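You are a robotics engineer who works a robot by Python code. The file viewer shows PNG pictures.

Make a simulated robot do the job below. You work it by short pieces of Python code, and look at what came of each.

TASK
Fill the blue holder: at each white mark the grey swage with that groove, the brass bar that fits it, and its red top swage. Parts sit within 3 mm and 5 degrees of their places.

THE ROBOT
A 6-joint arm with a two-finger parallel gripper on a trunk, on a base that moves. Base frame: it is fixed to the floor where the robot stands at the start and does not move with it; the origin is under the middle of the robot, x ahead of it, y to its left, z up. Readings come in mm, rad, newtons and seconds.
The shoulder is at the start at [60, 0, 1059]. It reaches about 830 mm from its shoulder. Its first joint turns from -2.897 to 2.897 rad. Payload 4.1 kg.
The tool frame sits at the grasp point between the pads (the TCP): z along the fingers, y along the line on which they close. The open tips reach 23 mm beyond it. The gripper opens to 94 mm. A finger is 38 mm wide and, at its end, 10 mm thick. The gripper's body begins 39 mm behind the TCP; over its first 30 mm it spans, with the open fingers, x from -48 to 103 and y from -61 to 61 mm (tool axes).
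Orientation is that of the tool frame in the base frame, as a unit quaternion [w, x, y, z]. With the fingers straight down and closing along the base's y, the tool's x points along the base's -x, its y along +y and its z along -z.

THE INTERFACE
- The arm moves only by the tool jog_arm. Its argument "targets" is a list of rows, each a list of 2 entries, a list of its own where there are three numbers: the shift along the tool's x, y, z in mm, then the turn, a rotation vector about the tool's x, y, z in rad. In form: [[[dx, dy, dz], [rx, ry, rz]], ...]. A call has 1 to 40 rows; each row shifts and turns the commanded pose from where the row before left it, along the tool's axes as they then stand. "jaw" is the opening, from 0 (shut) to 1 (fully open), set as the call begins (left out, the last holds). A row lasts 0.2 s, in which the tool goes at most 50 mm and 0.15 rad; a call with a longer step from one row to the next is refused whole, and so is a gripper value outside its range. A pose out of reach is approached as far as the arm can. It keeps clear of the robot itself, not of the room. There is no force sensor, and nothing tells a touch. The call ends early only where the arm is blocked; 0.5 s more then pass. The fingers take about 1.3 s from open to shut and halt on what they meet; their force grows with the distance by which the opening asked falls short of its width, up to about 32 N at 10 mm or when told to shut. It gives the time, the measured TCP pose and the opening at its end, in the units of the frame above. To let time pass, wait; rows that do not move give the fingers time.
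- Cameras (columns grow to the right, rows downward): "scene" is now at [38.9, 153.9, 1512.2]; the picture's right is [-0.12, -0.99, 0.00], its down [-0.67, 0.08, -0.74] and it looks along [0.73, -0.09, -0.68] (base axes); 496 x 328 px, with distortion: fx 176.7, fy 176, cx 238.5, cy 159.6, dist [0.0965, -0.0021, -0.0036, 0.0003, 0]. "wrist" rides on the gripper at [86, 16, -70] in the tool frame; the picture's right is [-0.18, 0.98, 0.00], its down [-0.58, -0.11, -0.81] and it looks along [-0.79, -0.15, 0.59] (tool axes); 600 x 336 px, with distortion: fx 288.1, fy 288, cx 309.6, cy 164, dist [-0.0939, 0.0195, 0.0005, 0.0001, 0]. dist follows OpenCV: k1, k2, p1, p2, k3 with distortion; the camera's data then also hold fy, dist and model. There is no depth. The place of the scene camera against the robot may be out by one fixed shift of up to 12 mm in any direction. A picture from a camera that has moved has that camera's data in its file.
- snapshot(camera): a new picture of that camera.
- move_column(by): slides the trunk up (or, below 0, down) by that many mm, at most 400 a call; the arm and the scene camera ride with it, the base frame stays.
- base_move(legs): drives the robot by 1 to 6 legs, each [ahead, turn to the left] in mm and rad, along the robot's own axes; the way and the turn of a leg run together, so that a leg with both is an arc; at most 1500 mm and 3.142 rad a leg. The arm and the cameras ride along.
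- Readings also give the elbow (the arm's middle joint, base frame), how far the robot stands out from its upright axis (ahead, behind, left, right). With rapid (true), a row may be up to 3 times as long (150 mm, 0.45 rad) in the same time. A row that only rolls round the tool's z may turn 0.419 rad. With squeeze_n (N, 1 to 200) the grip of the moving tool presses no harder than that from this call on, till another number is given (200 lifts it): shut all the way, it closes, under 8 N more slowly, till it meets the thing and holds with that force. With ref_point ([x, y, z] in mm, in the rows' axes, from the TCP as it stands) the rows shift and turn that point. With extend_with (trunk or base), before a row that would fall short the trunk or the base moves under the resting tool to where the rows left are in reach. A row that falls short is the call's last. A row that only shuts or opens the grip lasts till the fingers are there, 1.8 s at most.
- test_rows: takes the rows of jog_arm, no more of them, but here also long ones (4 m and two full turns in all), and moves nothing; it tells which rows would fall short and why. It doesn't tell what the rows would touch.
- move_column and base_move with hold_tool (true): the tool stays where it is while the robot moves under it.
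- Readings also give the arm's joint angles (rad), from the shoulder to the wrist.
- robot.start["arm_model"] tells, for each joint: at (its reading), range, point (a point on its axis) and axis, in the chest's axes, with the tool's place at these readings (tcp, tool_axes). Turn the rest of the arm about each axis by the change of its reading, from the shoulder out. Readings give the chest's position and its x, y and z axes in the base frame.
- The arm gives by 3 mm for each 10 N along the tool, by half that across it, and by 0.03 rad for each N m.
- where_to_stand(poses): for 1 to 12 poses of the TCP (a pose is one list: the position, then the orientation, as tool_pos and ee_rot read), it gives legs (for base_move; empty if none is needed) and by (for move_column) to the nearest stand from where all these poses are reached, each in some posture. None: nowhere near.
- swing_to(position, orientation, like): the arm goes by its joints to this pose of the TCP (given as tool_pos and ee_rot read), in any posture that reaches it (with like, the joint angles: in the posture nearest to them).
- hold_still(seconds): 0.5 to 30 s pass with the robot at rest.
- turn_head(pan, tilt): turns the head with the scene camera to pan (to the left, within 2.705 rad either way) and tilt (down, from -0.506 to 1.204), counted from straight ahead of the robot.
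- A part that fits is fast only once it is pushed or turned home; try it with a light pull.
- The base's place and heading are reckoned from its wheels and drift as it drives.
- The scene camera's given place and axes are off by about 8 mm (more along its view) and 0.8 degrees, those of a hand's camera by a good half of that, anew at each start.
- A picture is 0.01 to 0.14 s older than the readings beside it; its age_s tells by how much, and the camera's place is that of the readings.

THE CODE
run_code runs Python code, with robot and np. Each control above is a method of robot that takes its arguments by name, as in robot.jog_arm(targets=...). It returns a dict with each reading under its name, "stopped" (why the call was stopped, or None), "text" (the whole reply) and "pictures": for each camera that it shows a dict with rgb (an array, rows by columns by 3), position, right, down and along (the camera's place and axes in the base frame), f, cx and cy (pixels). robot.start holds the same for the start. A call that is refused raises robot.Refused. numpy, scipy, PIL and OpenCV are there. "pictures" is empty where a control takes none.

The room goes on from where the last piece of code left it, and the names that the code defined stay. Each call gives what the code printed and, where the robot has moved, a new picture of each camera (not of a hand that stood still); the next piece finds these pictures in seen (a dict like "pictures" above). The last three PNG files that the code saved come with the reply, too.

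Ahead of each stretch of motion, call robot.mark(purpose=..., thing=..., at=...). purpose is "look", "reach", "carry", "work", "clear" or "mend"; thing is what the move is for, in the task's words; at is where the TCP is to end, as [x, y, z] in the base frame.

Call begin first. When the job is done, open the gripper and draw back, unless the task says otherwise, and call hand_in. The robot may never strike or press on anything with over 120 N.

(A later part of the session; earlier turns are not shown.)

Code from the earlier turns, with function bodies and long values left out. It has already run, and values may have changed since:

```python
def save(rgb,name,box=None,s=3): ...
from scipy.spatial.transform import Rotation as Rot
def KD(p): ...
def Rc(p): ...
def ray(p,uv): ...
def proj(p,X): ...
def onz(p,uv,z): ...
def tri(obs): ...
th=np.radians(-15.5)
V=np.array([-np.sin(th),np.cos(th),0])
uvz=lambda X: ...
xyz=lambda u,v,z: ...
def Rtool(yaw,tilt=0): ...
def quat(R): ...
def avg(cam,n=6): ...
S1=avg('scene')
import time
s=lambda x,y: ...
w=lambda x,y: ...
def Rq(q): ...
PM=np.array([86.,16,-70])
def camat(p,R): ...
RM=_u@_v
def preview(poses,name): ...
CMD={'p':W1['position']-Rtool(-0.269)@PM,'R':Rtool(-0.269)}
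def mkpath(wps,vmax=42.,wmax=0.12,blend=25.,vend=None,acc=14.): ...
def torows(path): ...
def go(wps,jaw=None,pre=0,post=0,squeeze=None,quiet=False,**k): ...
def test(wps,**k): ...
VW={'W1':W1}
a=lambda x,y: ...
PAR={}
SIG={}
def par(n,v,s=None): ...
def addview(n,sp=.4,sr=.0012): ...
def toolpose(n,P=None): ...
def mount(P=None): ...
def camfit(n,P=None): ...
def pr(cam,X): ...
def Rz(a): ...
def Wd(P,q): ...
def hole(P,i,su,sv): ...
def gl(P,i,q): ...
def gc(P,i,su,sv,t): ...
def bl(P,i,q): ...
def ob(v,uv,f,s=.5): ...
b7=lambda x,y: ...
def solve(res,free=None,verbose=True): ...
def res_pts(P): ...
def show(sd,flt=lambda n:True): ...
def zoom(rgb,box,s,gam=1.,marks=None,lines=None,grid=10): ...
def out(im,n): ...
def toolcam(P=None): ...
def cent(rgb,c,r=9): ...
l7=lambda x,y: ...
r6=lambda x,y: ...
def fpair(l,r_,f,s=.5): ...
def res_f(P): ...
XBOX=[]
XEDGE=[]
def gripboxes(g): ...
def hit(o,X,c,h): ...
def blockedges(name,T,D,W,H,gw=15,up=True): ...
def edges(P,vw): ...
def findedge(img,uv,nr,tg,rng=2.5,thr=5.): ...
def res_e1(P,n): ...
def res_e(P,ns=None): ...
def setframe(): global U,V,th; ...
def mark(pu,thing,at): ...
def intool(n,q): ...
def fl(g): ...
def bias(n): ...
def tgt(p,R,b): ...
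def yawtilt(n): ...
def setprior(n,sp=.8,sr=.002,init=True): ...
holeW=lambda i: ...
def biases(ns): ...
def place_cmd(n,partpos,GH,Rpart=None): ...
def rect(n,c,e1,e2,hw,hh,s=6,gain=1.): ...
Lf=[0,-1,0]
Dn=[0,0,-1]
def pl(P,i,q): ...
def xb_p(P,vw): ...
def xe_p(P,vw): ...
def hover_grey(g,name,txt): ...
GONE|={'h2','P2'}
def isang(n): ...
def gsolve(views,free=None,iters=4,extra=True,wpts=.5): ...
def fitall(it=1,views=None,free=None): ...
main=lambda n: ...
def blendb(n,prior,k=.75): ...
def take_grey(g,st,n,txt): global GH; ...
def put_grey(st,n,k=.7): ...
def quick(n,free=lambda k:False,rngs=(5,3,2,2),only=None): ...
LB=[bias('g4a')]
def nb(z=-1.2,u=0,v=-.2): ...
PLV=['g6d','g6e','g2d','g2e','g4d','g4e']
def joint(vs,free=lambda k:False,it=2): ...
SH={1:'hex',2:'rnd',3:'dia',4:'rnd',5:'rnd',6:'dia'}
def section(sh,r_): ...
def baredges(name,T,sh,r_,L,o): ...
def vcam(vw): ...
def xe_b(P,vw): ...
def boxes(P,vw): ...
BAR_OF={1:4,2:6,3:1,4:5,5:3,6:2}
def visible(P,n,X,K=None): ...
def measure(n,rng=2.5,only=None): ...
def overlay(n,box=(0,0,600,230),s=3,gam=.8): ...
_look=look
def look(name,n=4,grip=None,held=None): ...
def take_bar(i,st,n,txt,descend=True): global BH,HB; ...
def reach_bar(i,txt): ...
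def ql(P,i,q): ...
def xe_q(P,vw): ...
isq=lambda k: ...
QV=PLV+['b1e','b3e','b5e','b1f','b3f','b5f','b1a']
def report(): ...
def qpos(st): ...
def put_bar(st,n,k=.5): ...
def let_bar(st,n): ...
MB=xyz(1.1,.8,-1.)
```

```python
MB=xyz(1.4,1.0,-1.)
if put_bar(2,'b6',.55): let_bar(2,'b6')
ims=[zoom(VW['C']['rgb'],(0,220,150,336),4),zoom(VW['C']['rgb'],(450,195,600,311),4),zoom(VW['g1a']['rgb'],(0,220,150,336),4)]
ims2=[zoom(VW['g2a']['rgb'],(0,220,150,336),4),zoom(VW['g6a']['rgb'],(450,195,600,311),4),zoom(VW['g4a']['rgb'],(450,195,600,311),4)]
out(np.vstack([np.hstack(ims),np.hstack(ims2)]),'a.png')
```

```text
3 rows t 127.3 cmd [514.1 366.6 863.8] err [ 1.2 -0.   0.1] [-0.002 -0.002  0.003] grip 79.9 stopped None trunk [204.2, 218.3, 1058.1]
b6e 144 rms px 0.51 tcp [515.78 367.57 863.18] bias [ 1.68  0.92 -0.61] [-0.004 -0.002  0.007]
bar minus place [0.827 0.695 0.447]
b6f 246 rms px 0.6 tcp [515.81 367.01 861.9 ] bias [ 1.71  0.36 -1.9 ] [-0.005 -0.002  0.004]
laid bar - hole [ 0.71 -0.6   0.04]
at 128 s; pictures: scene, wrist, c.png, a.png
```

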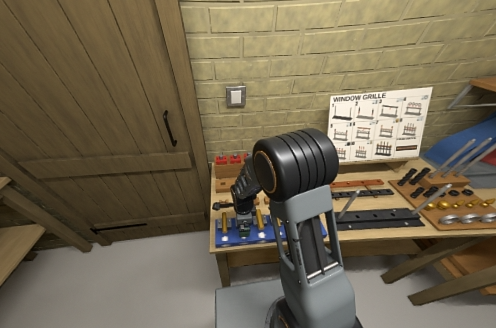

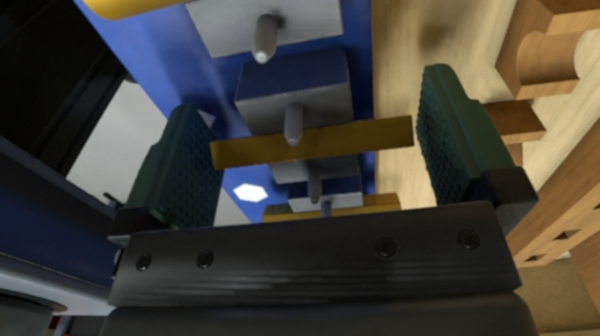

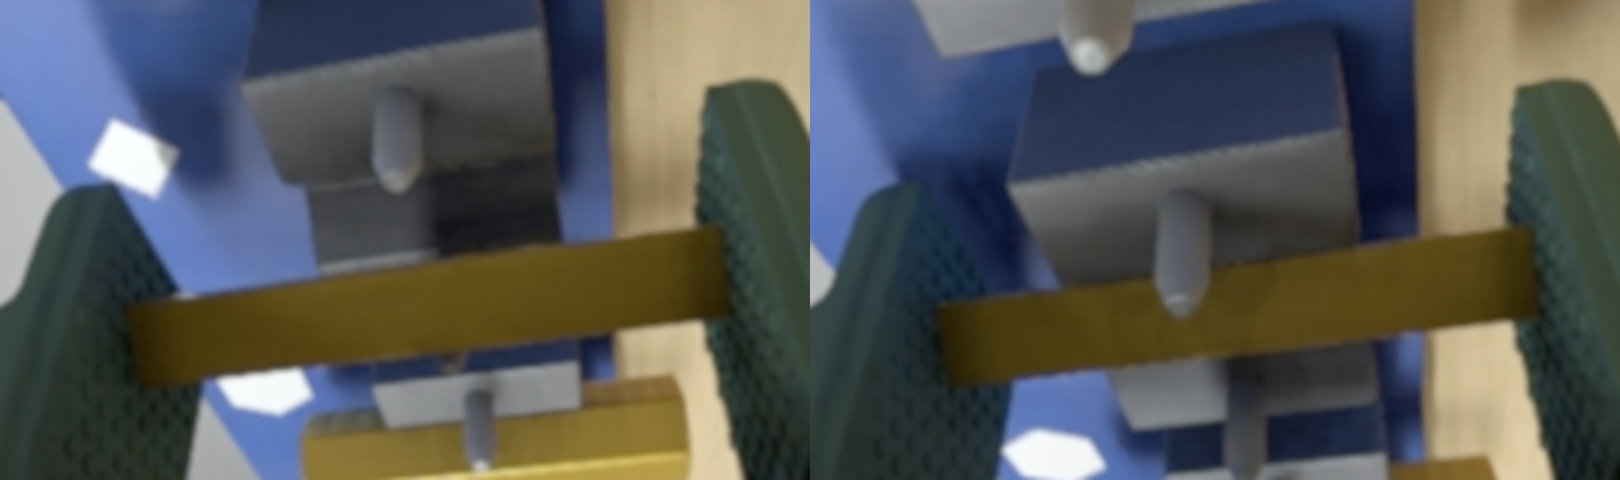

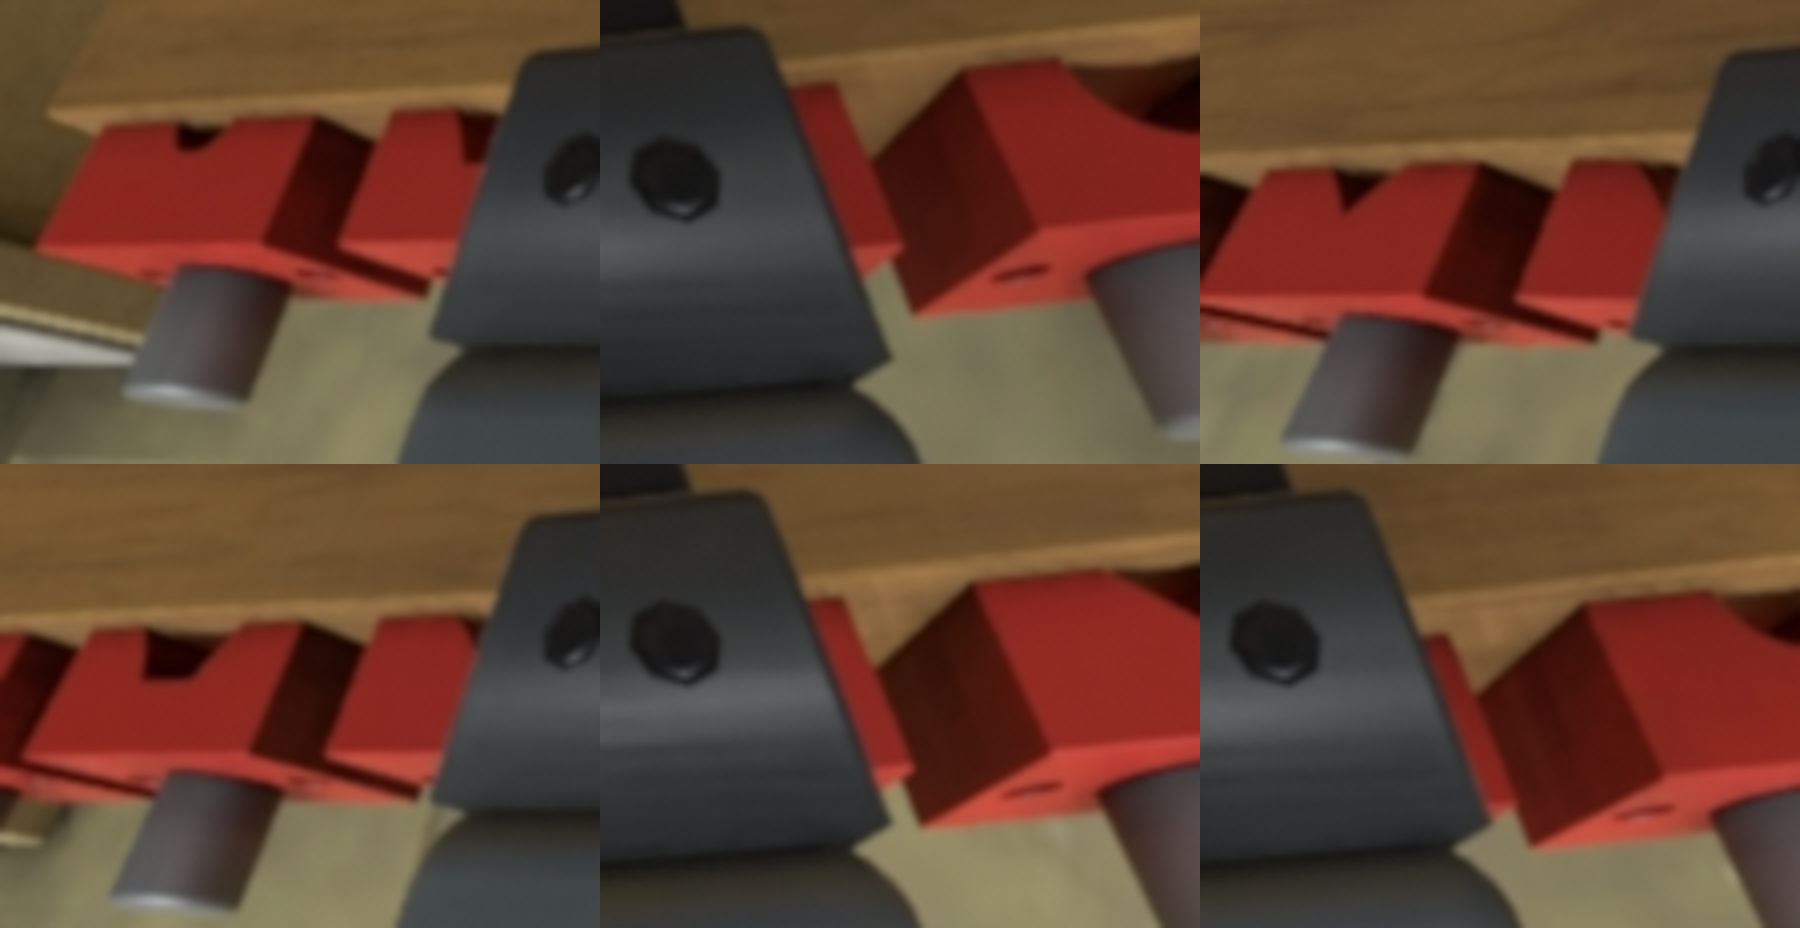

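```python
cl=lambda x,y:((x+.5)/4-.5,220+(y+.5)/4-.5);cr=lambda x,y:(450+(x-600+.5)/4-.5,195+(y+.5)/4-.5)
for n,v in dict(rW=54,rD=39,rH=24,kH=25,kr=10,rv0=50,rv1=477).items(): par(n,v,5)
for i in range(1,7): par(f'ru{i}_',835,30);par(f'rv{i}_',hole(PAR,i,0,0)[1],3);par(f'ry{i}_',0,.02)
par('ru0',800,40);par('rz',895,40)
def rl(P,i,q): return np.array([P[f'ru{i}_'],P[f'rv{i}_'],P['rz']])+np.asarray(q,float)@Rz(P[f'ry{i}_']).T
def rc(P,i,su,sv,t): return rl(P,i,[su*P['rD']/2,sv*P['rW']/2,t*P['rH']])
RO=[]
for v,i,L in [('C',6,[(cl(108,126),-1,-1,0),(cl(316,118),-1,1,0),(cl(36,249),-1,-1,1),(cl(264,244),-1,1,1),(cl(424,297),1,1,1)]),
  ('W1',6,[(w(115,712),-1,-1,0),(w(255,699),-1,1,0),(w(118,765),-1,-1,1),(w(263,747),-1,1,1)]),
  ('C',1,[(cr(966,72),-1,-1,0),(cr(1038,229),-1,-1,1),(cr(915,316),1,-1,1),(cr(878,160),1,-1,0)]),
  ('W1',1,[(w(1058,620),-1,-1,0),(w(1196,606),-1,1,0),(w(1225,652),-1,1,1)])]:
    for q,su,sv,t in L: RO.append((v,np.array(q),lambda P,i=i,su=su,sv=sv,t=t:rc(P,i,su,sv,t)))
for v,i,q in [('C',6,cl(185,395)),('W1',6,w(196,820)),('W1',1,w(1155,733))]: RO.append((v,np.array(q),lambda P,i=i:rl(P,i,[0,0,P['rH']+P['kH']])))
RO+=[('C',np.array(cl(48,110)),lambda P:[P['ru0'],P['rv0'],P['rz']]),('W1',np.array(w(85,697)),lambda P:[P['ru0'],P['rv0'],P['rz']]),('W1',np.array(w(1225,597)),lambda P:[P['ru0'],P['rv1'],P['rz']])]
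isr=lambda k:k[0]=='r' or k=='kH'
sd,rs=solve(lambda P:np.concatenate([(pr(camfit(v,P),Wd(P,f(P)))-uv)/.6 for v,uv,f in RO]),isr);print(rs.std());show(sd)
for i in range(2,6): PAR[f'ru{i}_']=.5*(PAR['ru1_']+PAR['ru6_'])
for i in range(1,7): SIG[f'ru{i}_']=(PAR[f'ru{i}_'],3)
def xb_r(P,vw):
    Bx=[('RR',np.array([P['ru0']+30,(P['rv0']+P['rv1'])/2,P['rz']-45]),0,np.array([30,(P['rv1']-P['rv0'])/2,45]))]
    for i in range(1,7):
        if f'r{i}' not in vw['gone']:
            Bx.append(('RR',rl(P,i,[0,0,P['rH']/2]),P[f'ry{i}_'],np.array([P['rD'],P['rW'],P['rH']])/2))
            Bx.append(('RR',rl(P,i,[0,0,P['rH']+P['kH']/2]),0,np.array([11,11,P['kH']/2+1])))
    return Bx
def xe_r(P,vw):
    E={}
    if not vw.get('reds'): return E
    E['rrt']=(np.array([P['ru0'],P['rv0'],P['rz']]),np.array([P['ru0'],P['rv1'],P['rz']]))
    for i in range(1,7):
        if f'r{i}' not in vw['gone']:
            T=lambda q:rl(P,i,q);E.update(blockedges(f'r{i}',T,P['rD'],P['rW'],P['rH'],up=False))
            E[f'r{i}bt']=(T([P['rD']/2,-P['rW']/2,P['rH']]),T([P['rD']/2,P['rW']/2,P['rH']]))
    return E
XBOX[:]=[xb_r];XEDGE[:]=[xe_p,xe_b,xe_q,xe_r]
RV=['W1','C','D','g1a','g6a','g2a','g4a','g5a']
for k in RV: VW[k]['reds']=True
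for rng in (3,2):
    for k in RV: measure(k,rng)
    sd=gsolve(RV,lambda k:k[0]=='r' and k not in('rv0','rv1'),extra=False,iters=3)
show(sd);out(overlay('W1',(330,100,600,180),6),'a.png');out(overlay('C',(0,190,600,336),3),'b.png')
```

```text
1.6616848102604032
ru0=800.03±0.99  rz=897.74±0.28  rW=53.83±0.60  rD=37.50±0.64  rH=23.08±0.29  kH=20.98±0.43  rv0=50.67±1.36  rv1=476.93±1.26  ru1_=825.23±0.75  rv1_=441.81±0.55  ry1_=0.003044±0.012  ru2_=835.00±30.00  rv2_=369.76±3.00  ry2_=-2.991e-24±0.02  ru3_=835.00±30.00  rv3_=298.89±3.00  ry3_=-3.086e-38±0.02  ru4_=835.00±30.00  rv4_=228.01±3.00  ry4_=-3.673e-40±0.02  ru5_=835.00±30.00  rv5_=157.14±3.00  ry5_=-8.288e-41±0.02  ru6_=825.29±0.47  rv6_=85.40±0.49  ry6_=1.793e-05±0.01
ru0=806.29±0.33  rz=897.71±0.10  rW=54.35±0.35  rD=39.76±0.38  rH=23.41±0.10  ru1_=825.67±0.43  rv1_=441.46±0.35  ry1_=0.008612±0.013  ru2_=825.12±0.58  rv2_=369.47±0.63  ry2_=-0.006675±0.019  ru3_=825.26±3.00  rv3_=298.89±3.00  ry3_=-3.086e-38±0.02  ru4_=825.89±0.49  rv4_=226.07±0.67  ry4_=0.01449±0.017  ru5_=824.70±0.31  rv5_=156.61±0.30  ry5_=0.03399±0.014  ru6_=825.04±0.28  rv6_=85.53±0.23  ry6_=0.01903±0.011
at 128 s; pictures: a.png, b.png
```

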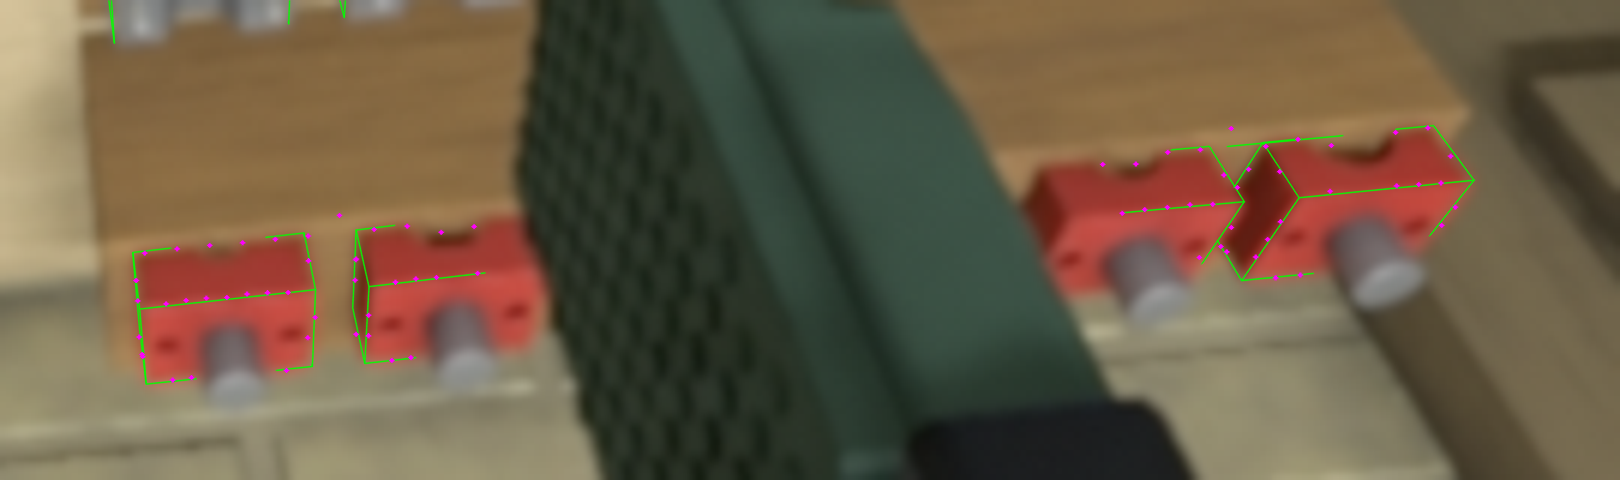

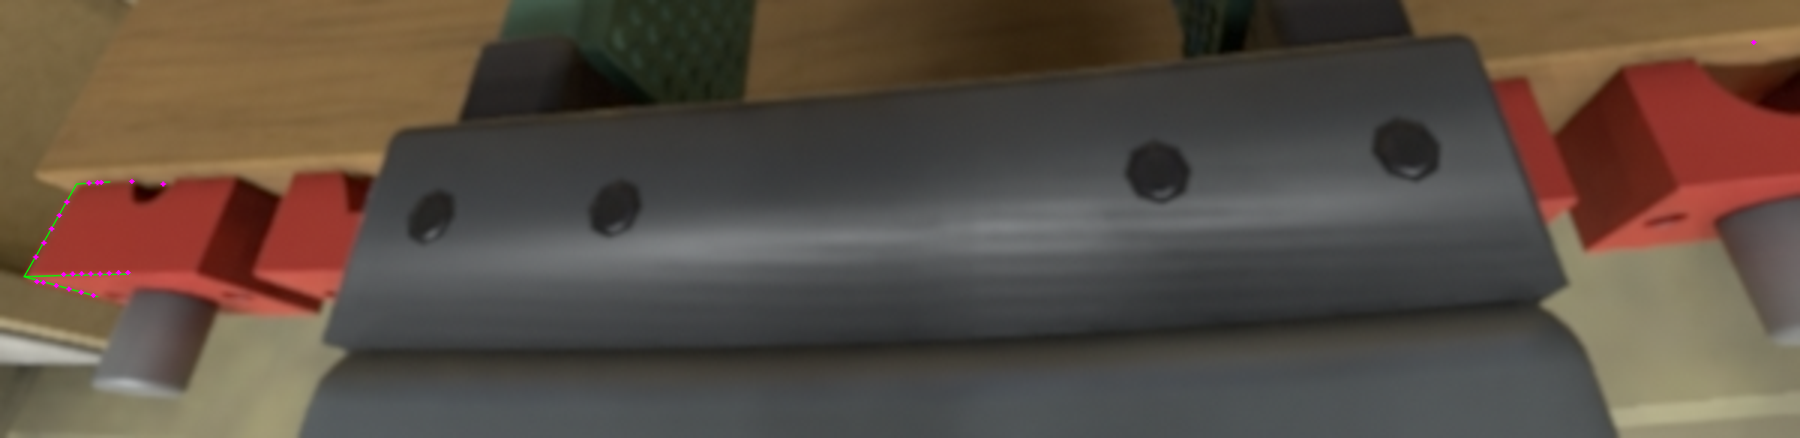

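```python
PAR['ru0']=795.;par('ru0',795,5)
for i in range(1,7):
    PAR[f'ru{i}_']=825.2;PAR[f'rv{i}_']=hole(PAR,i,0,0)[1];PAR[f'ry{i}_']=0.
    SIG[f'ru{i}_']=(825.2,1.5);SIG[f'rv{i}_']=(PAR[f'rv{i}_'],1.5)
PAR['rW'],PAR['rD'],PAR['rH']=PAR['W'],PAR['D'],PAR['H']
TILT={1:.18,2:.12,3:.1,4:.1,5:.13,6:.2}
def red_grasp(i):
    t=TILT[i];z=23*np.cos(t)+19*np.sin(t)+3.5
    return Wd(PAR,rl(PAR,i,[-12*np.sin(t),0,z])),Rtool(th+PAR[f'ry{i}_'],t)
def look(name,n=4,grip=None,held=None):
    p=_look(name,n,grip,held);p['bars']=True;p['reds']=True;return p
for i in range(1,7):
    g,R=red_grasp(i)
    print(i,robot.test_rows(targets=torows([(CMD['p']+[0,0,60],CMD['R']),(g+[0,0,30],R),(g,R)]))['text'])
g,R=red_grasp(2);LB[0]=(xyz(.8,.3,-1.3),np.eye(3))
mark("clear","small diamond brass bar",CMD['p']+[0,0,48])
go([(CMD['p']+[0,0,48],CMD['R'],24)])
mark("reach","red top swage with the medium round groove",g)
wp=[tgt(g+xyz(-70,0,42),R,LB[0]),(*tgt(g+[0,0,29],R,LB[0]),30)]
print(test(wp,wmax=.14));go(wp,jaw=62/94.1,wmax=.14)
look('r2a');measure('r2a',4);out(overlay('r2a'),'a.png')
```

```text
1 every row is in reach
2 every row is in reach
3 every row is in reach
4 every row is in reach
5 every row is in reach
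6 every row is in reach
4 rows t 129.2 cmd [514.1 366.6 911.8] err [ 2.1  0.8 -0.7] [-0.002 -0.002  0.003] grip 93.8 stopped None trunk [204.3, 218.1, 1058.0]
every row is in reach
16 rows t 132.8 cmd [823.  369.5 956.6] err [ 0.3 -0.8 -0.8] [ 0.004  0.005 -0.001] grip 62.1 stopped None trunk [204.3, 218.2, 1058.0]
at 133 s; pictures: scene, wrist, a.png
```

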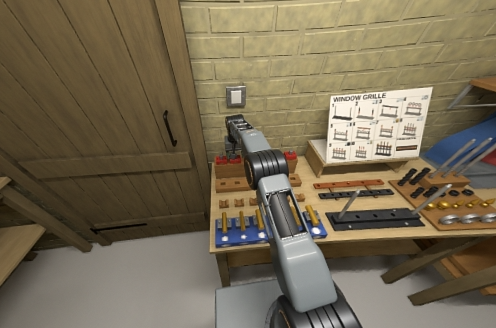

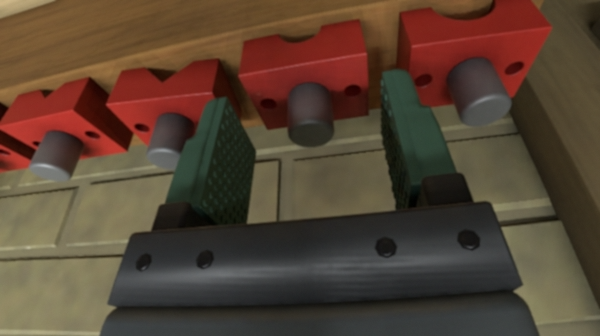

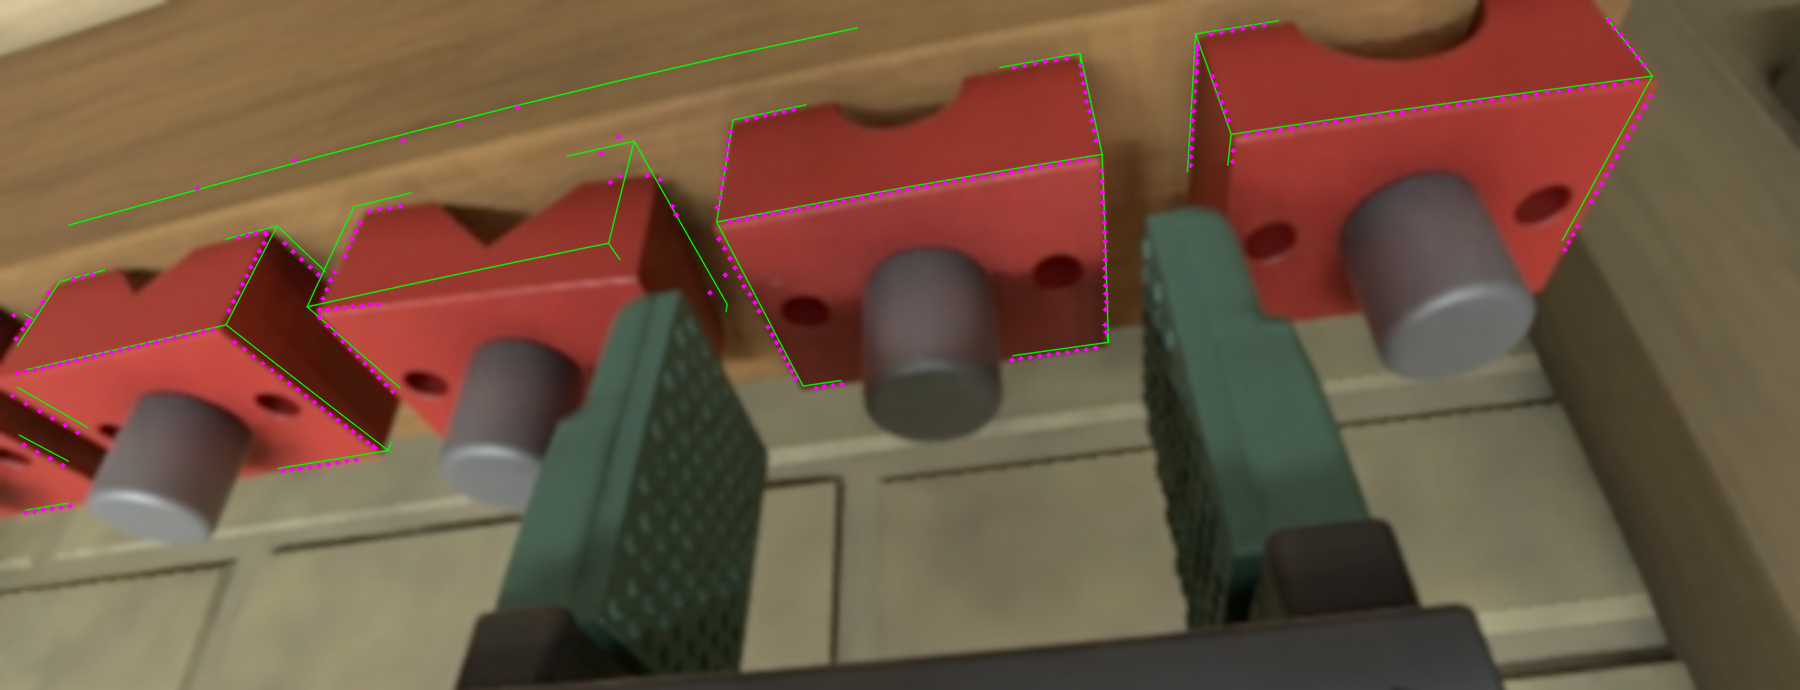

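```python
SIG['ry3_']=(0,.3);SIG['ru3_']=(825,8);SIG['rv3_']=(299,8)
for i in (1,2,4,5,6): SIG[f'ry{i}_']=(0,.1);SIG[f'ru{i}_']=(825.2,4);SIG[f'rv{i}_']=(hole(PAR,i,0,0)[1],4)
pts=[(a(366,212),-1,-1,0),(a(656,177),-1,1,0),(a(318,312),-1,-1,1),(a(637,278),-1,1,1)]
sd,rs=solve(lambda P:np.concatenate([(pr(camfit('r2a',P),Wd(P,rc(P,3,su,sv,t)))-np.array(q))/.6 for q,su,sv,t in pts]),lambda k:k in('ru3_','rv3_','ry3_'));show(sd)
def gripboxes(g):
    return [(np.array([0,sg*(g/2+6.5),-10]),np.array([21.5,9,35.5])) for sg in(-1,1)]+[(np.array([0,0,-70]),np.array([28,52,32]))]
PAR['ru0']=797.
RV2=RV+['r2a']
for rng in (3,2,2):
    for k in RV2: measure(k,rng)
    sd=gsolve(RV2,lambda k:(k[0]=='r' and k not in('rv0','rv1') and '.' not in k) or k.startswith('r2a.'),extra=False,iters=3)
show(sd);biases(['r2a'])
out(overlay('r2a'),'a.png')
out(np.vstack([np.hstack([overlay('g1a',(0,220,150,336),4),overlay('g6a',(450,195,600,311),4),overlay('g2a',(0,220,150,336),4)]),np.hstack([overlay('C',(0,220,150,336),4),overlay('g5a',(450,195,600,311),4),overlay('g4a',(450,195,600,311),4)])]),'b.png')
sc=avg('scene')
out(np.vstack([zoom(S1['rgb'],(208,143,304,170),14),zoom(sc['rgb'],(208,143,304,170),14)]),'c.png')
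```

```text
ru3_=829.59±0.18  rv3_=297.47±0.22  ry3_=-0.11±0.0064
ru0=796.90±0.17  rz=897.83±0.04  rW=53.84±0.07  rD=39.31±0.10  rH=23.28±0.04  ru1_=825.30±0.17  rv1_=440.94±0.11  ry1_=-0.002277±0.0028  ru2_=825.22±0.13  rv2_=370.02±0.09  ry2_=-0.0006269±0.0024  ru3_=828.74±0.11  rv3_=298.91±0.09  ry3_=-0.107±0.0026  ru4_=825.16±0.09  rv4_=227.37±0.08  ry4_=-0.004806±0.0018  ru5_=825.04±0.13  rv5_=156.55±0.15  ry5_=-0.006299±0.0031  ru6_=824.88±0.14  rv6_=85.76±0.17  ry6_=-0.007572±0.0028  r2a.px=0.4841±0.13  r2a.rx=-0.0004419±0.00076  r2a.py=0.02234±0.082  r2a.ry=0.00338±0.0015  r2a.pz=-0.9486±0.088  r2a.rz=-0.001473±0.00088
r2a [ 0.63  0.3  -1.83] [ 0.001  0.009 -0.003] tp err [-0.31 -1.05  1.02] cam err [-0.45 -0.17  0.95]
at 133 s; pictures: a.png, b.png, c.png
```

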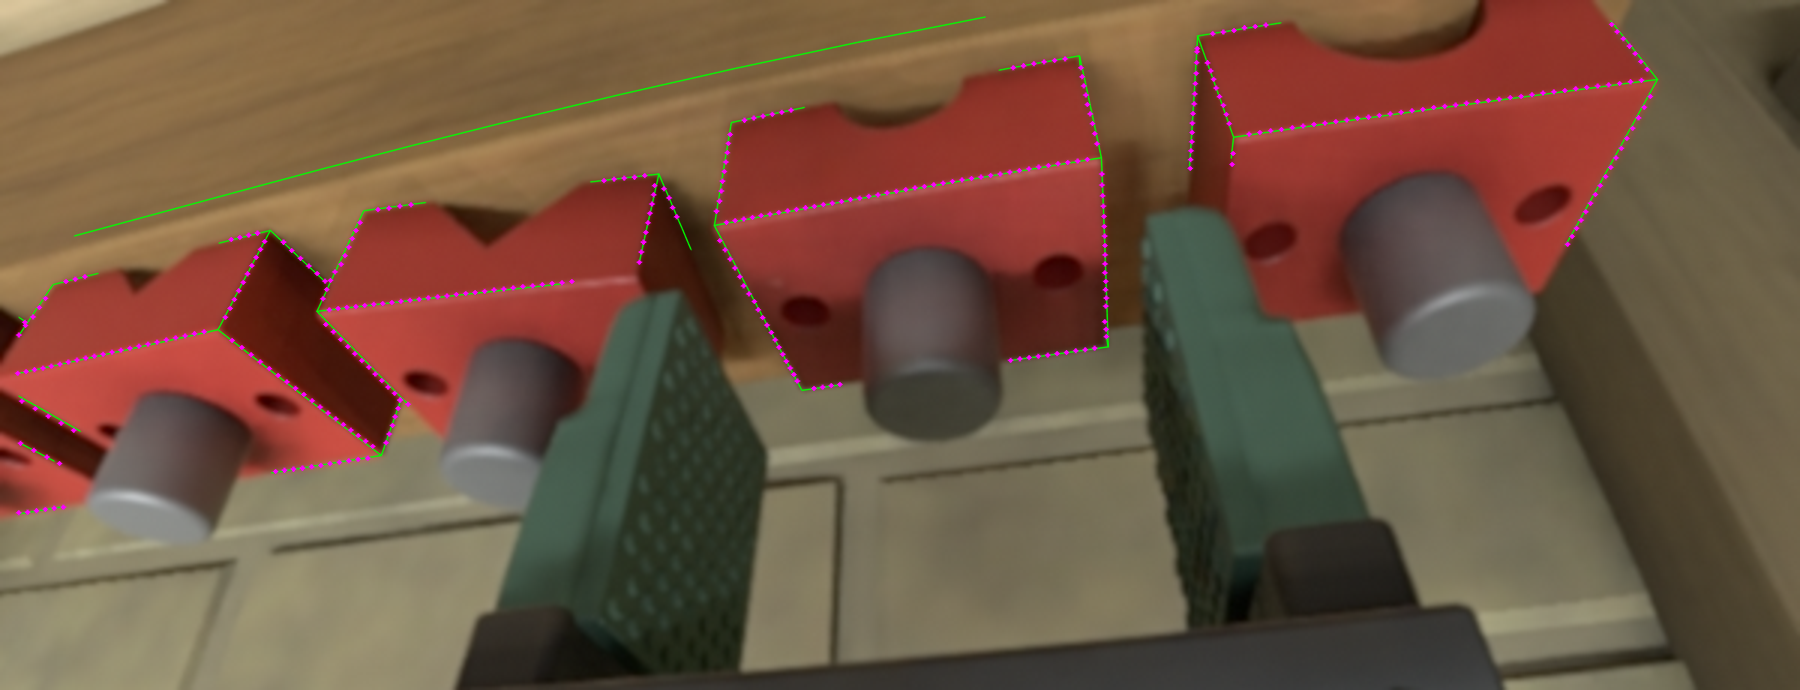

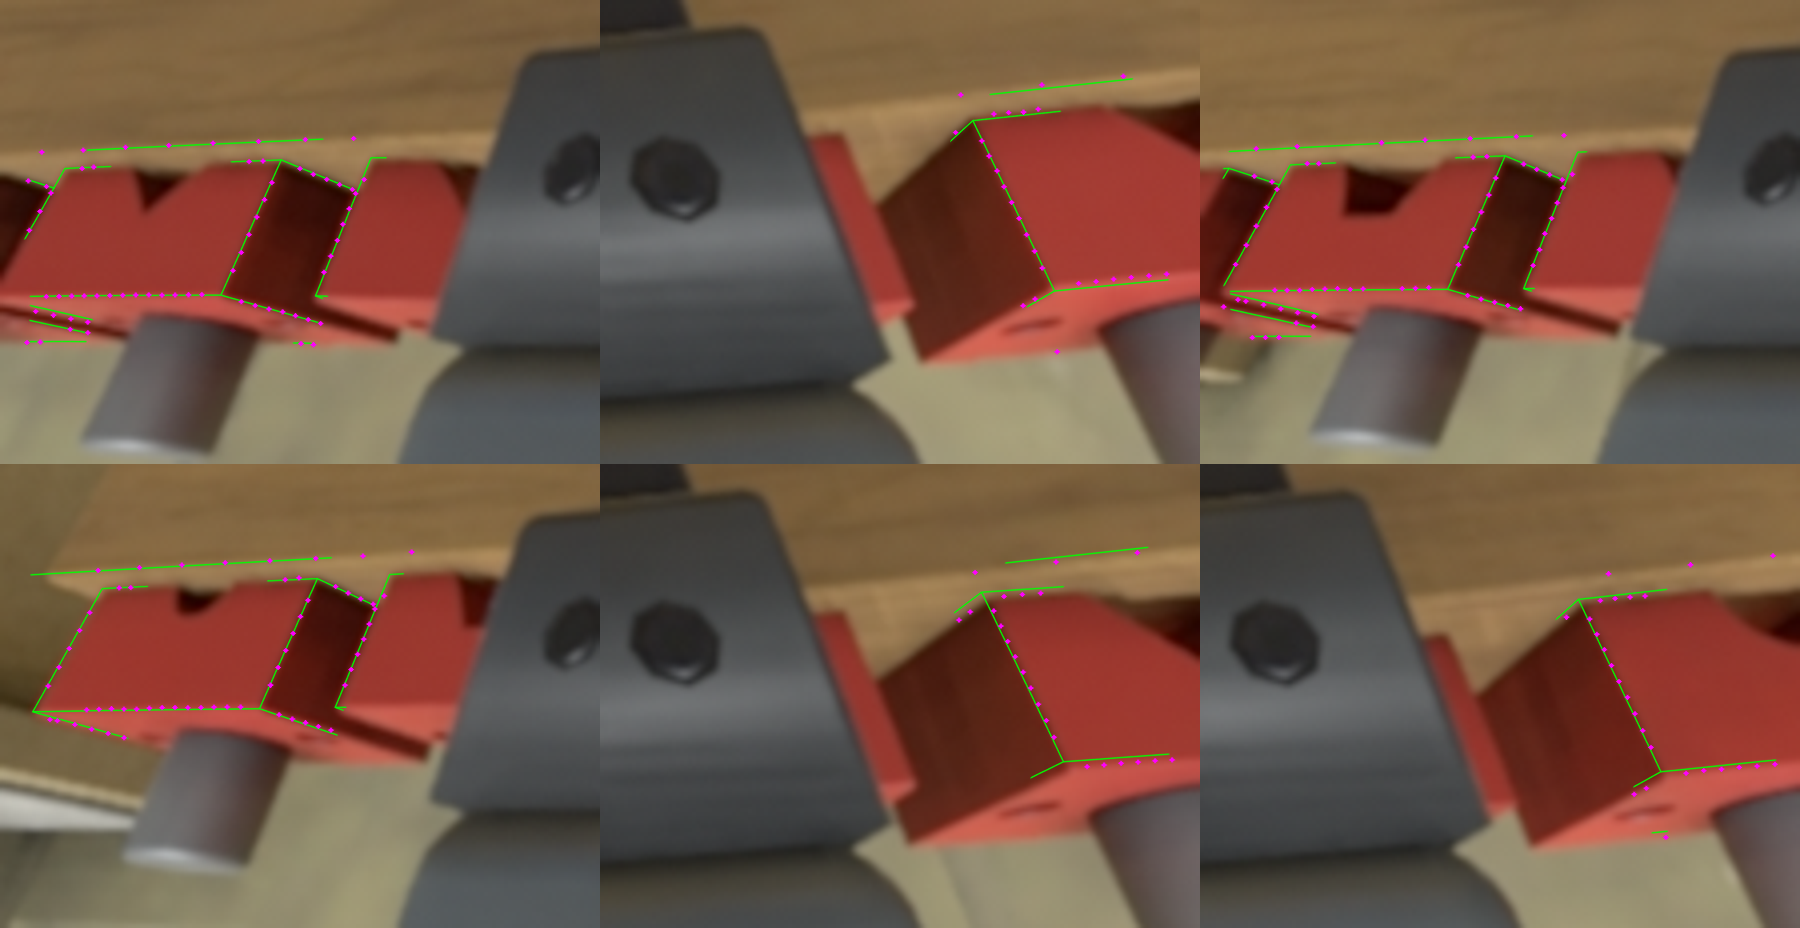

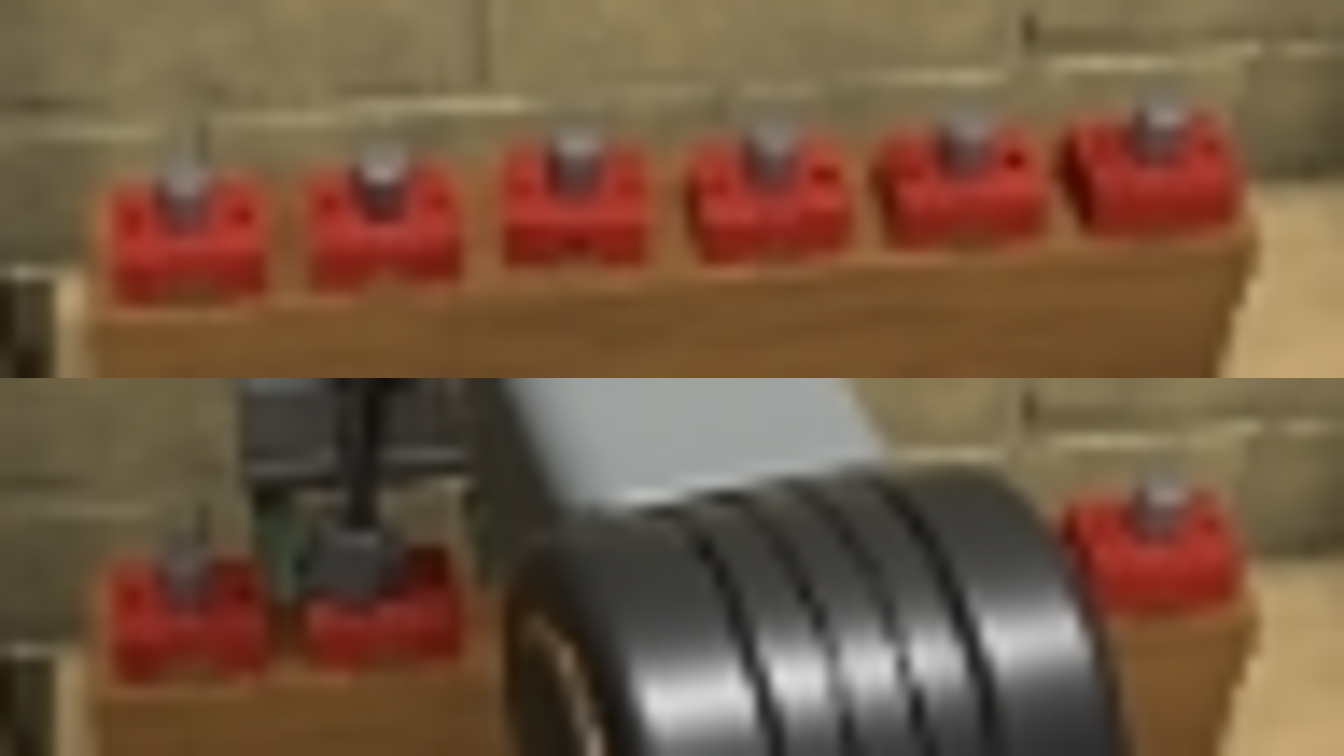

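```python
PAR['ru0']=797.5
def topW(st): return Wd(PAR,pl(PAR,st,[0,0,PAR['H']]))
def heldred(RH):
    return [(RH[0]+RH[1]@[0,0,12],np.array([23,28.5,15])),(RH[0]+RH[1]@[0,0,35],np.array([14,12,14]))]
MB=xyz(.8,.3,-1.4)
def take_red(i,st,n,txt,jaw=None,dv=0.):
    global RH,HR
    g,R=red_grasp(i);g=g+dv*V;b=bias(n+'a');b=(.65*b[0]+.35*MB,Rot.from_rotvec(.7*Rot.from_matrix(b[1]).as_rotvec()).as_matrix())
    go([(*tgt(g+[0,0,23],R,b),9),(*tgt(g,R,b),11)],blend=3,jaw=jaw,pre=1 if jaw else 0)
    look(n+'b');quick(n+'b');e=uvz(toolpose(n+'b')[0]-red_grasp(i)[0]);print('tcp minus grasp',e)
    if abs(e[1])>2 or abs(e[2])>3: out(overlay(n+'b'),'a.png');return False
    r=go([],jaw=0,pre=1)
    keep={k:PAR[k] for k in(f'ru{i}_',f'rv{i}_',f'ry{i}_')}
    look(n+'c')
    for k in 'xyz':
        pb,Rb=toolpose(n+'b');vw=VW[n+'c'];Rt=Rc(vw)@RM.T;pt=vw['position']-Rt@PM
        dp=pb-pt;dr=Rot.from_matrix(Rb@Rt.T).as_rotvec();j='xyz'.index(k)
        PAR[f'{n}c.p{k}']=dp[j];SIG[f'{n}c.p{k}']=(dp[j],.4);PAR[f'{n}c.r{k}']=dr[j];SIG[f'{n}c.r{k}']=(dr[j],.002)
    quick(n+'c',lambda k:k in(f'ru{i}_',),rngs=(3,2))
    pt,Rt=toolpose(n+'c');RH=(Rt.T@(Wd(PAR,rl(PAR,i,[0,0,0]))-pt),Rt.T@Rz(th+PAR[f'ry{i}_']));print('RH',RH[0],'before',intool(n+'b',np.array([keep[f'ru{i}_'],keep[f'rv{i}_'],PAR['rz']])),Rot.from_matrix(RH[1]).as_rotvec())
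    PAR.update(keep);RH[0][1]=-.28
    # the pads square the part to the tool's y
    yv=RH[1][:,1];RH=(RH[0],Rot.align_vectors([[0,1,0]],[yv])[0].as_matrix()@RH[1]);HR=heldred(RH)
    if not 51<r['grip_width']<56: return False
    h=topW(st);Rt=Rz(th+PAR[f'py{st}_']*.5)@RH[1].T;o=-Rt@RH[0];mark("carry",txt,h+o)
    p0=CMD['p'].copy();R0=CMD['R'].copy();b=bias(n+'b');b=(.5*(b[0]+MB),Rot.from_rotvec(.5*Rot.from_matrix(b[1]).as_rotvec()).as_matrix())
    go([(p0+[0,0,30],R0,18),(p0+xyz(-75,0,36),R0),tgt(h+o+[0,0,62],Rt,b),(*tgt(h+o+[0,0,21],Rt,b),18)],blend=20)
    GONE.add(f'r{i}');look(n+'d',held=HR);quick(n+'d');QV.append(n+'d')
    red_err(n+'d',st)
    out(overlay(n+'d'),'a.png')
    out(np.hstack([zoom(VW[n+k]['rgb'],(200,0,420,200),4,.7) for k in 'cd']),'b.png');return True
def red_err(n,st):
    pt,Rt=toolpose(n);e=pt+Rt@RH[0]-topW(st);print('red minus place',uvz(e),uvz(Rot.from_matrix(Rt@RH[1]@Rz(th+PAR[f'py{st}_']).T).as_rotvec()));return e
out(np.hstack([rect('r2a',rl(PAR,i,[-PAR['rD']/2,0,0]),Rz(PAR[f'ry{i}_'])@Lf,Dn,25,18,gain=1.4) for i in range(1,5)]+[rect(n,rl(PAR,i,[-PAR['rD']/2,0,0]),Lf,Dn,25,18,gain=1.4) for i,n in((5,'g2a'),(6,'C'))]),'c.png')
take_red(2,1,'r2',"red top swage with the medium round groove",jaw=59/94.1,dv=.4)
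```

```text
4 rows t 134.1 cmd [823.1 370.1 928.1] err [-0.4 -0.   1.1] [ 0.    -0.004 -0.004] grip 58.9 stopped None trunk [204.2, 218.1, 1058.0]
r2b 307 rms px 0.78 tcp [822.79 370.   926.25] bias [-0.31 -0.12 -1.87] [-0.001 -0.003 -0.005]
tcp minus grasp [-0.995 -0.021 -0.193]
1 rows t 135.4 cmd [823.1 370.1 928.1] err [ 0.2 -1.3 -1. ] [ 0.    -0.004 -0.004] grip 53.9 stopped None trunk [204.3, 218.1, 1058.0]
r2c 300 rms px 0.72 tcp [822.69 370.18 925.71] bias [-0.41  0.06 -2.41] [-0.001 -0.003 -0.005]
RH [ 1.383 -0.106 27.93 ] before [ 1.237  0.078 28.493] [-0.004 -3.013  0.003]
14 rows t 138.7 cmd [511.9 444.8 906.7] err [ 0.4  0.8 -2.2] [-0.001 -0.002 -0.001] grip 53.9 stopped None trunk [204.3, 218.1, 1058.0]
r2d 342 rms px 0.49 tcp [510.51 445.09 904.59] bias [-1.35  0.28 -2.08] [ 0.002 -0.006 -0.002]
red minus place [-1.45   4.445 20.565] [ 0.002 -0.004 -0.002]
at 139 s; pictures: scene, wrist, c.png, a.png, b.png
```

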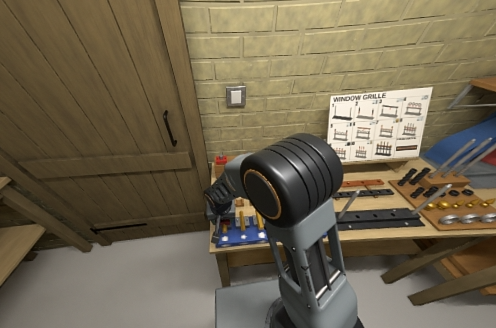

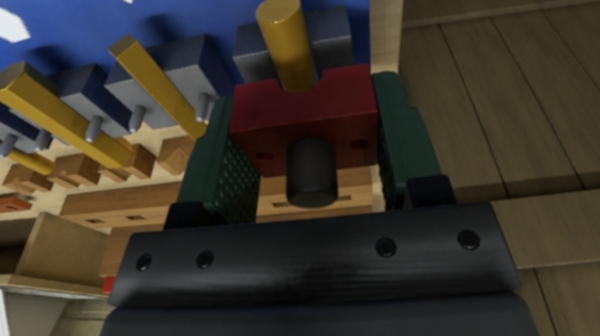

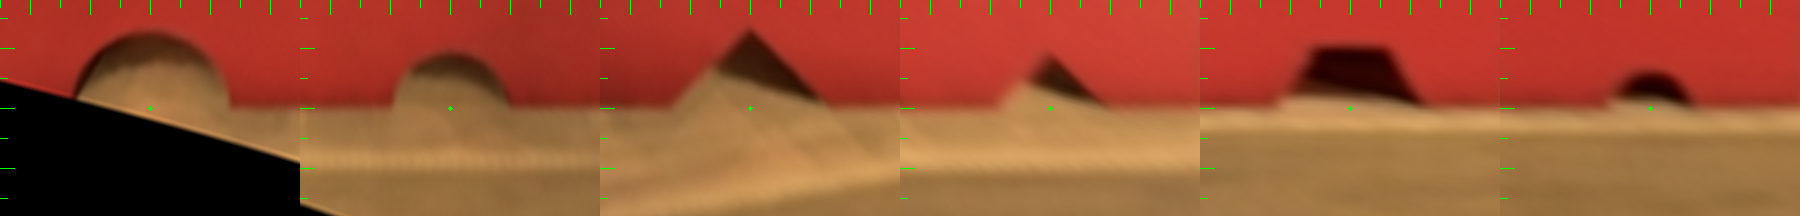

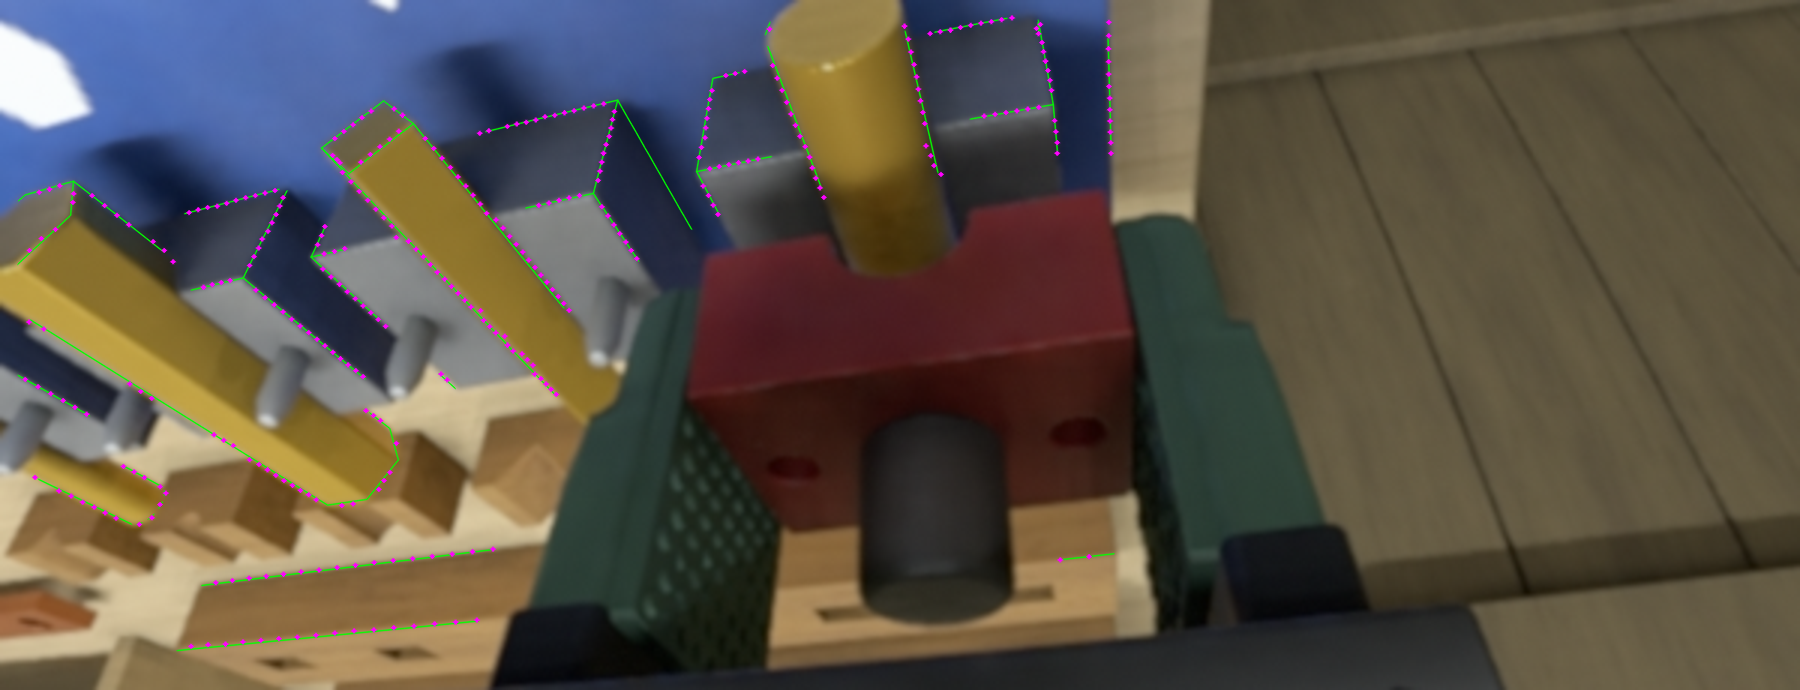

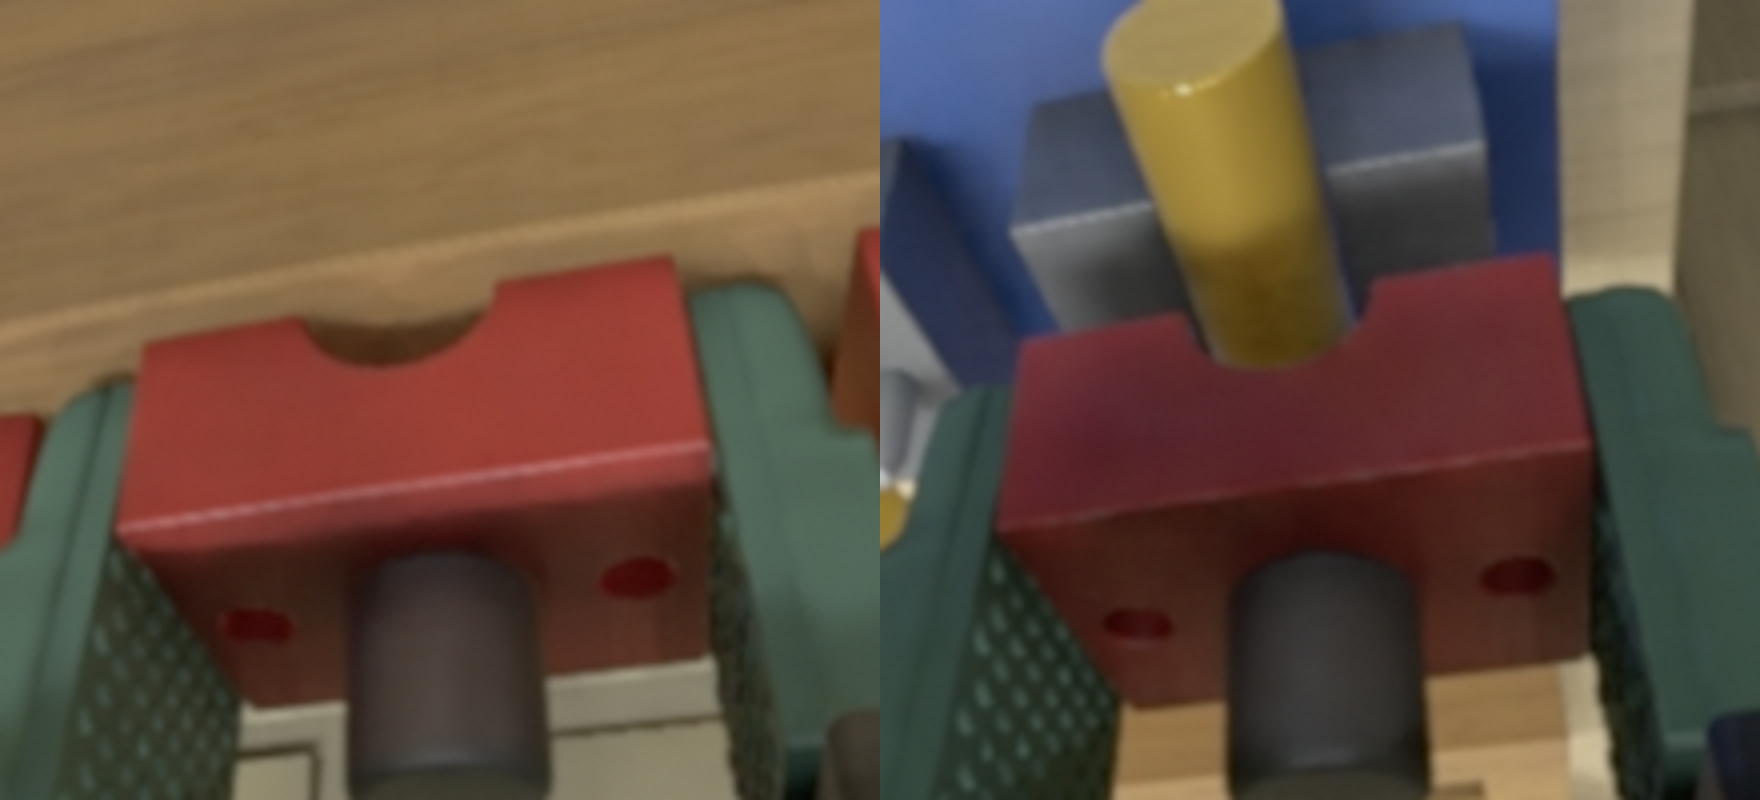

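```python
report()
for i in range(1,7):
    if np.abs(pl(PAR,i,[0,0,0])-hole(PAR,i,0,0)).max()>1.3: print('reset',i);PAR[f'pu{i}_'],PAR[f'pv{i}_']=hole(PAR,i,0,0)[:2];PAR[f'py{i}_']=0.
QV=list(dict.fromkeys(QV));print(QV)
t0=time.time();sd=joint(QV,isq,2);print(time.time()-t0);report()
print({n:round(float(np.sqrt(np.mean(res_e1(PAR,n)**2))),2) for n in QV})
red_err('r2d',1);out(overlay('b6f'),'a.png')
```

```text
1 grey-hole [-0.66 -0.21  0.  ] -0.001 | bar-hole [ 0.4  -0.53 -0.13] -0.0053 seen
2 grey-hole [-0.72 -0.73  0.  ] -0.0015 | bar-hole [ 0.71 -0.6   0.04] -0.0024 seen
3 grey-hole [-0.07  0.15  0.  ] -0.008 | bar-hole [0.28 0.3  0.08] -0.0021 seen
4 grey-hole [0.13 0.06 0.  ] -0.0001 | bar-hole [ 2.05  0.18 -0.03] -0.0065 seen
5 grey-hole [ 0.31 -0.86  0.  ] -0.0019 | bar-hole [ 0.57 -0.12 -0.05] -0.006 seen
6 grey-hole [ 0.66 -1.    0.  ] -0.0023 | bar-hole [-0.28 -0.63 -0.27] -0.0088 seen
['g6d', 'g6e', 'g2d', 'g2e', 'g4d', 'g4e', 'g5d', 'g5e', 'b1d', 'b3d', 'b5d', 'b4d', 'b1e', 'b3e', 'b5e', 'b1f', 'b3f', 'b5f', 'b1a', 'b4e', 'b4f', 'b2e', 'b2f', 'b6e', 'b6f', 'r2d']
24.59926128387451
1 grey-hole [-0.8  -0.46  0.  ] -0.0039 | bar-hole [ 0.5  -0.65 -0.18] -0.0013 seen
2 grey-hole [-0.71 -0.38  0.  ] 0.0022 | bar-hole [0.53 0.05 0.17] 0.0034 seen
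3 grey-hole [0.31 0.25 0.  ] -0.004 | bar-hole [0.53 0.52 0.32] 0.0026 seen
4 grey-hole [ 0.63 -0.3   0.  ] -0.0033 | bar-hole [2.18 0.33 0.22] -0.0048 seen
5 grey-hole [ 0.59 -0.61  0.  ] -0.0024 | bar-hole [ 0.6  -0.45 -0.19] -0.0033 seen
6 grey-hole [-0.11 -0.97  0.  ] -0.0092 | bar-hole [-0.03 -0.94 -0.39] -0.0066 seen
{'g6d': 0.46, 'g6e': 0.36, 'g2d': 0.48, 'g2e': 0.42, 'g4d': 0.38, 'g4e': 0.46, 'g5d': 0.39, 'g5e': 0.3, 'b1d': 0.56, 'b3d': 0.49, 'b5d': 0.48, 'b4d': 0.38, 'b1e': 0.55, 'b3e': 0.64, 'b5e': 0.58, 'b1f': 0.63, 'b3f': 0.61, 'b5f': 0.5, 'b1a': 0.5, 'b4e': 0.49, 'b4f': 0.46, 'b2e': 0.51, 'b2f': 0.55, 'b6e': 0.58, 'b6f': 0.64, 'r2d': 0.46}
red minus place [-1.159  4.653 20.146] [ 0.    -0.004  0.002]
at 139 s; pictures: a.png
```

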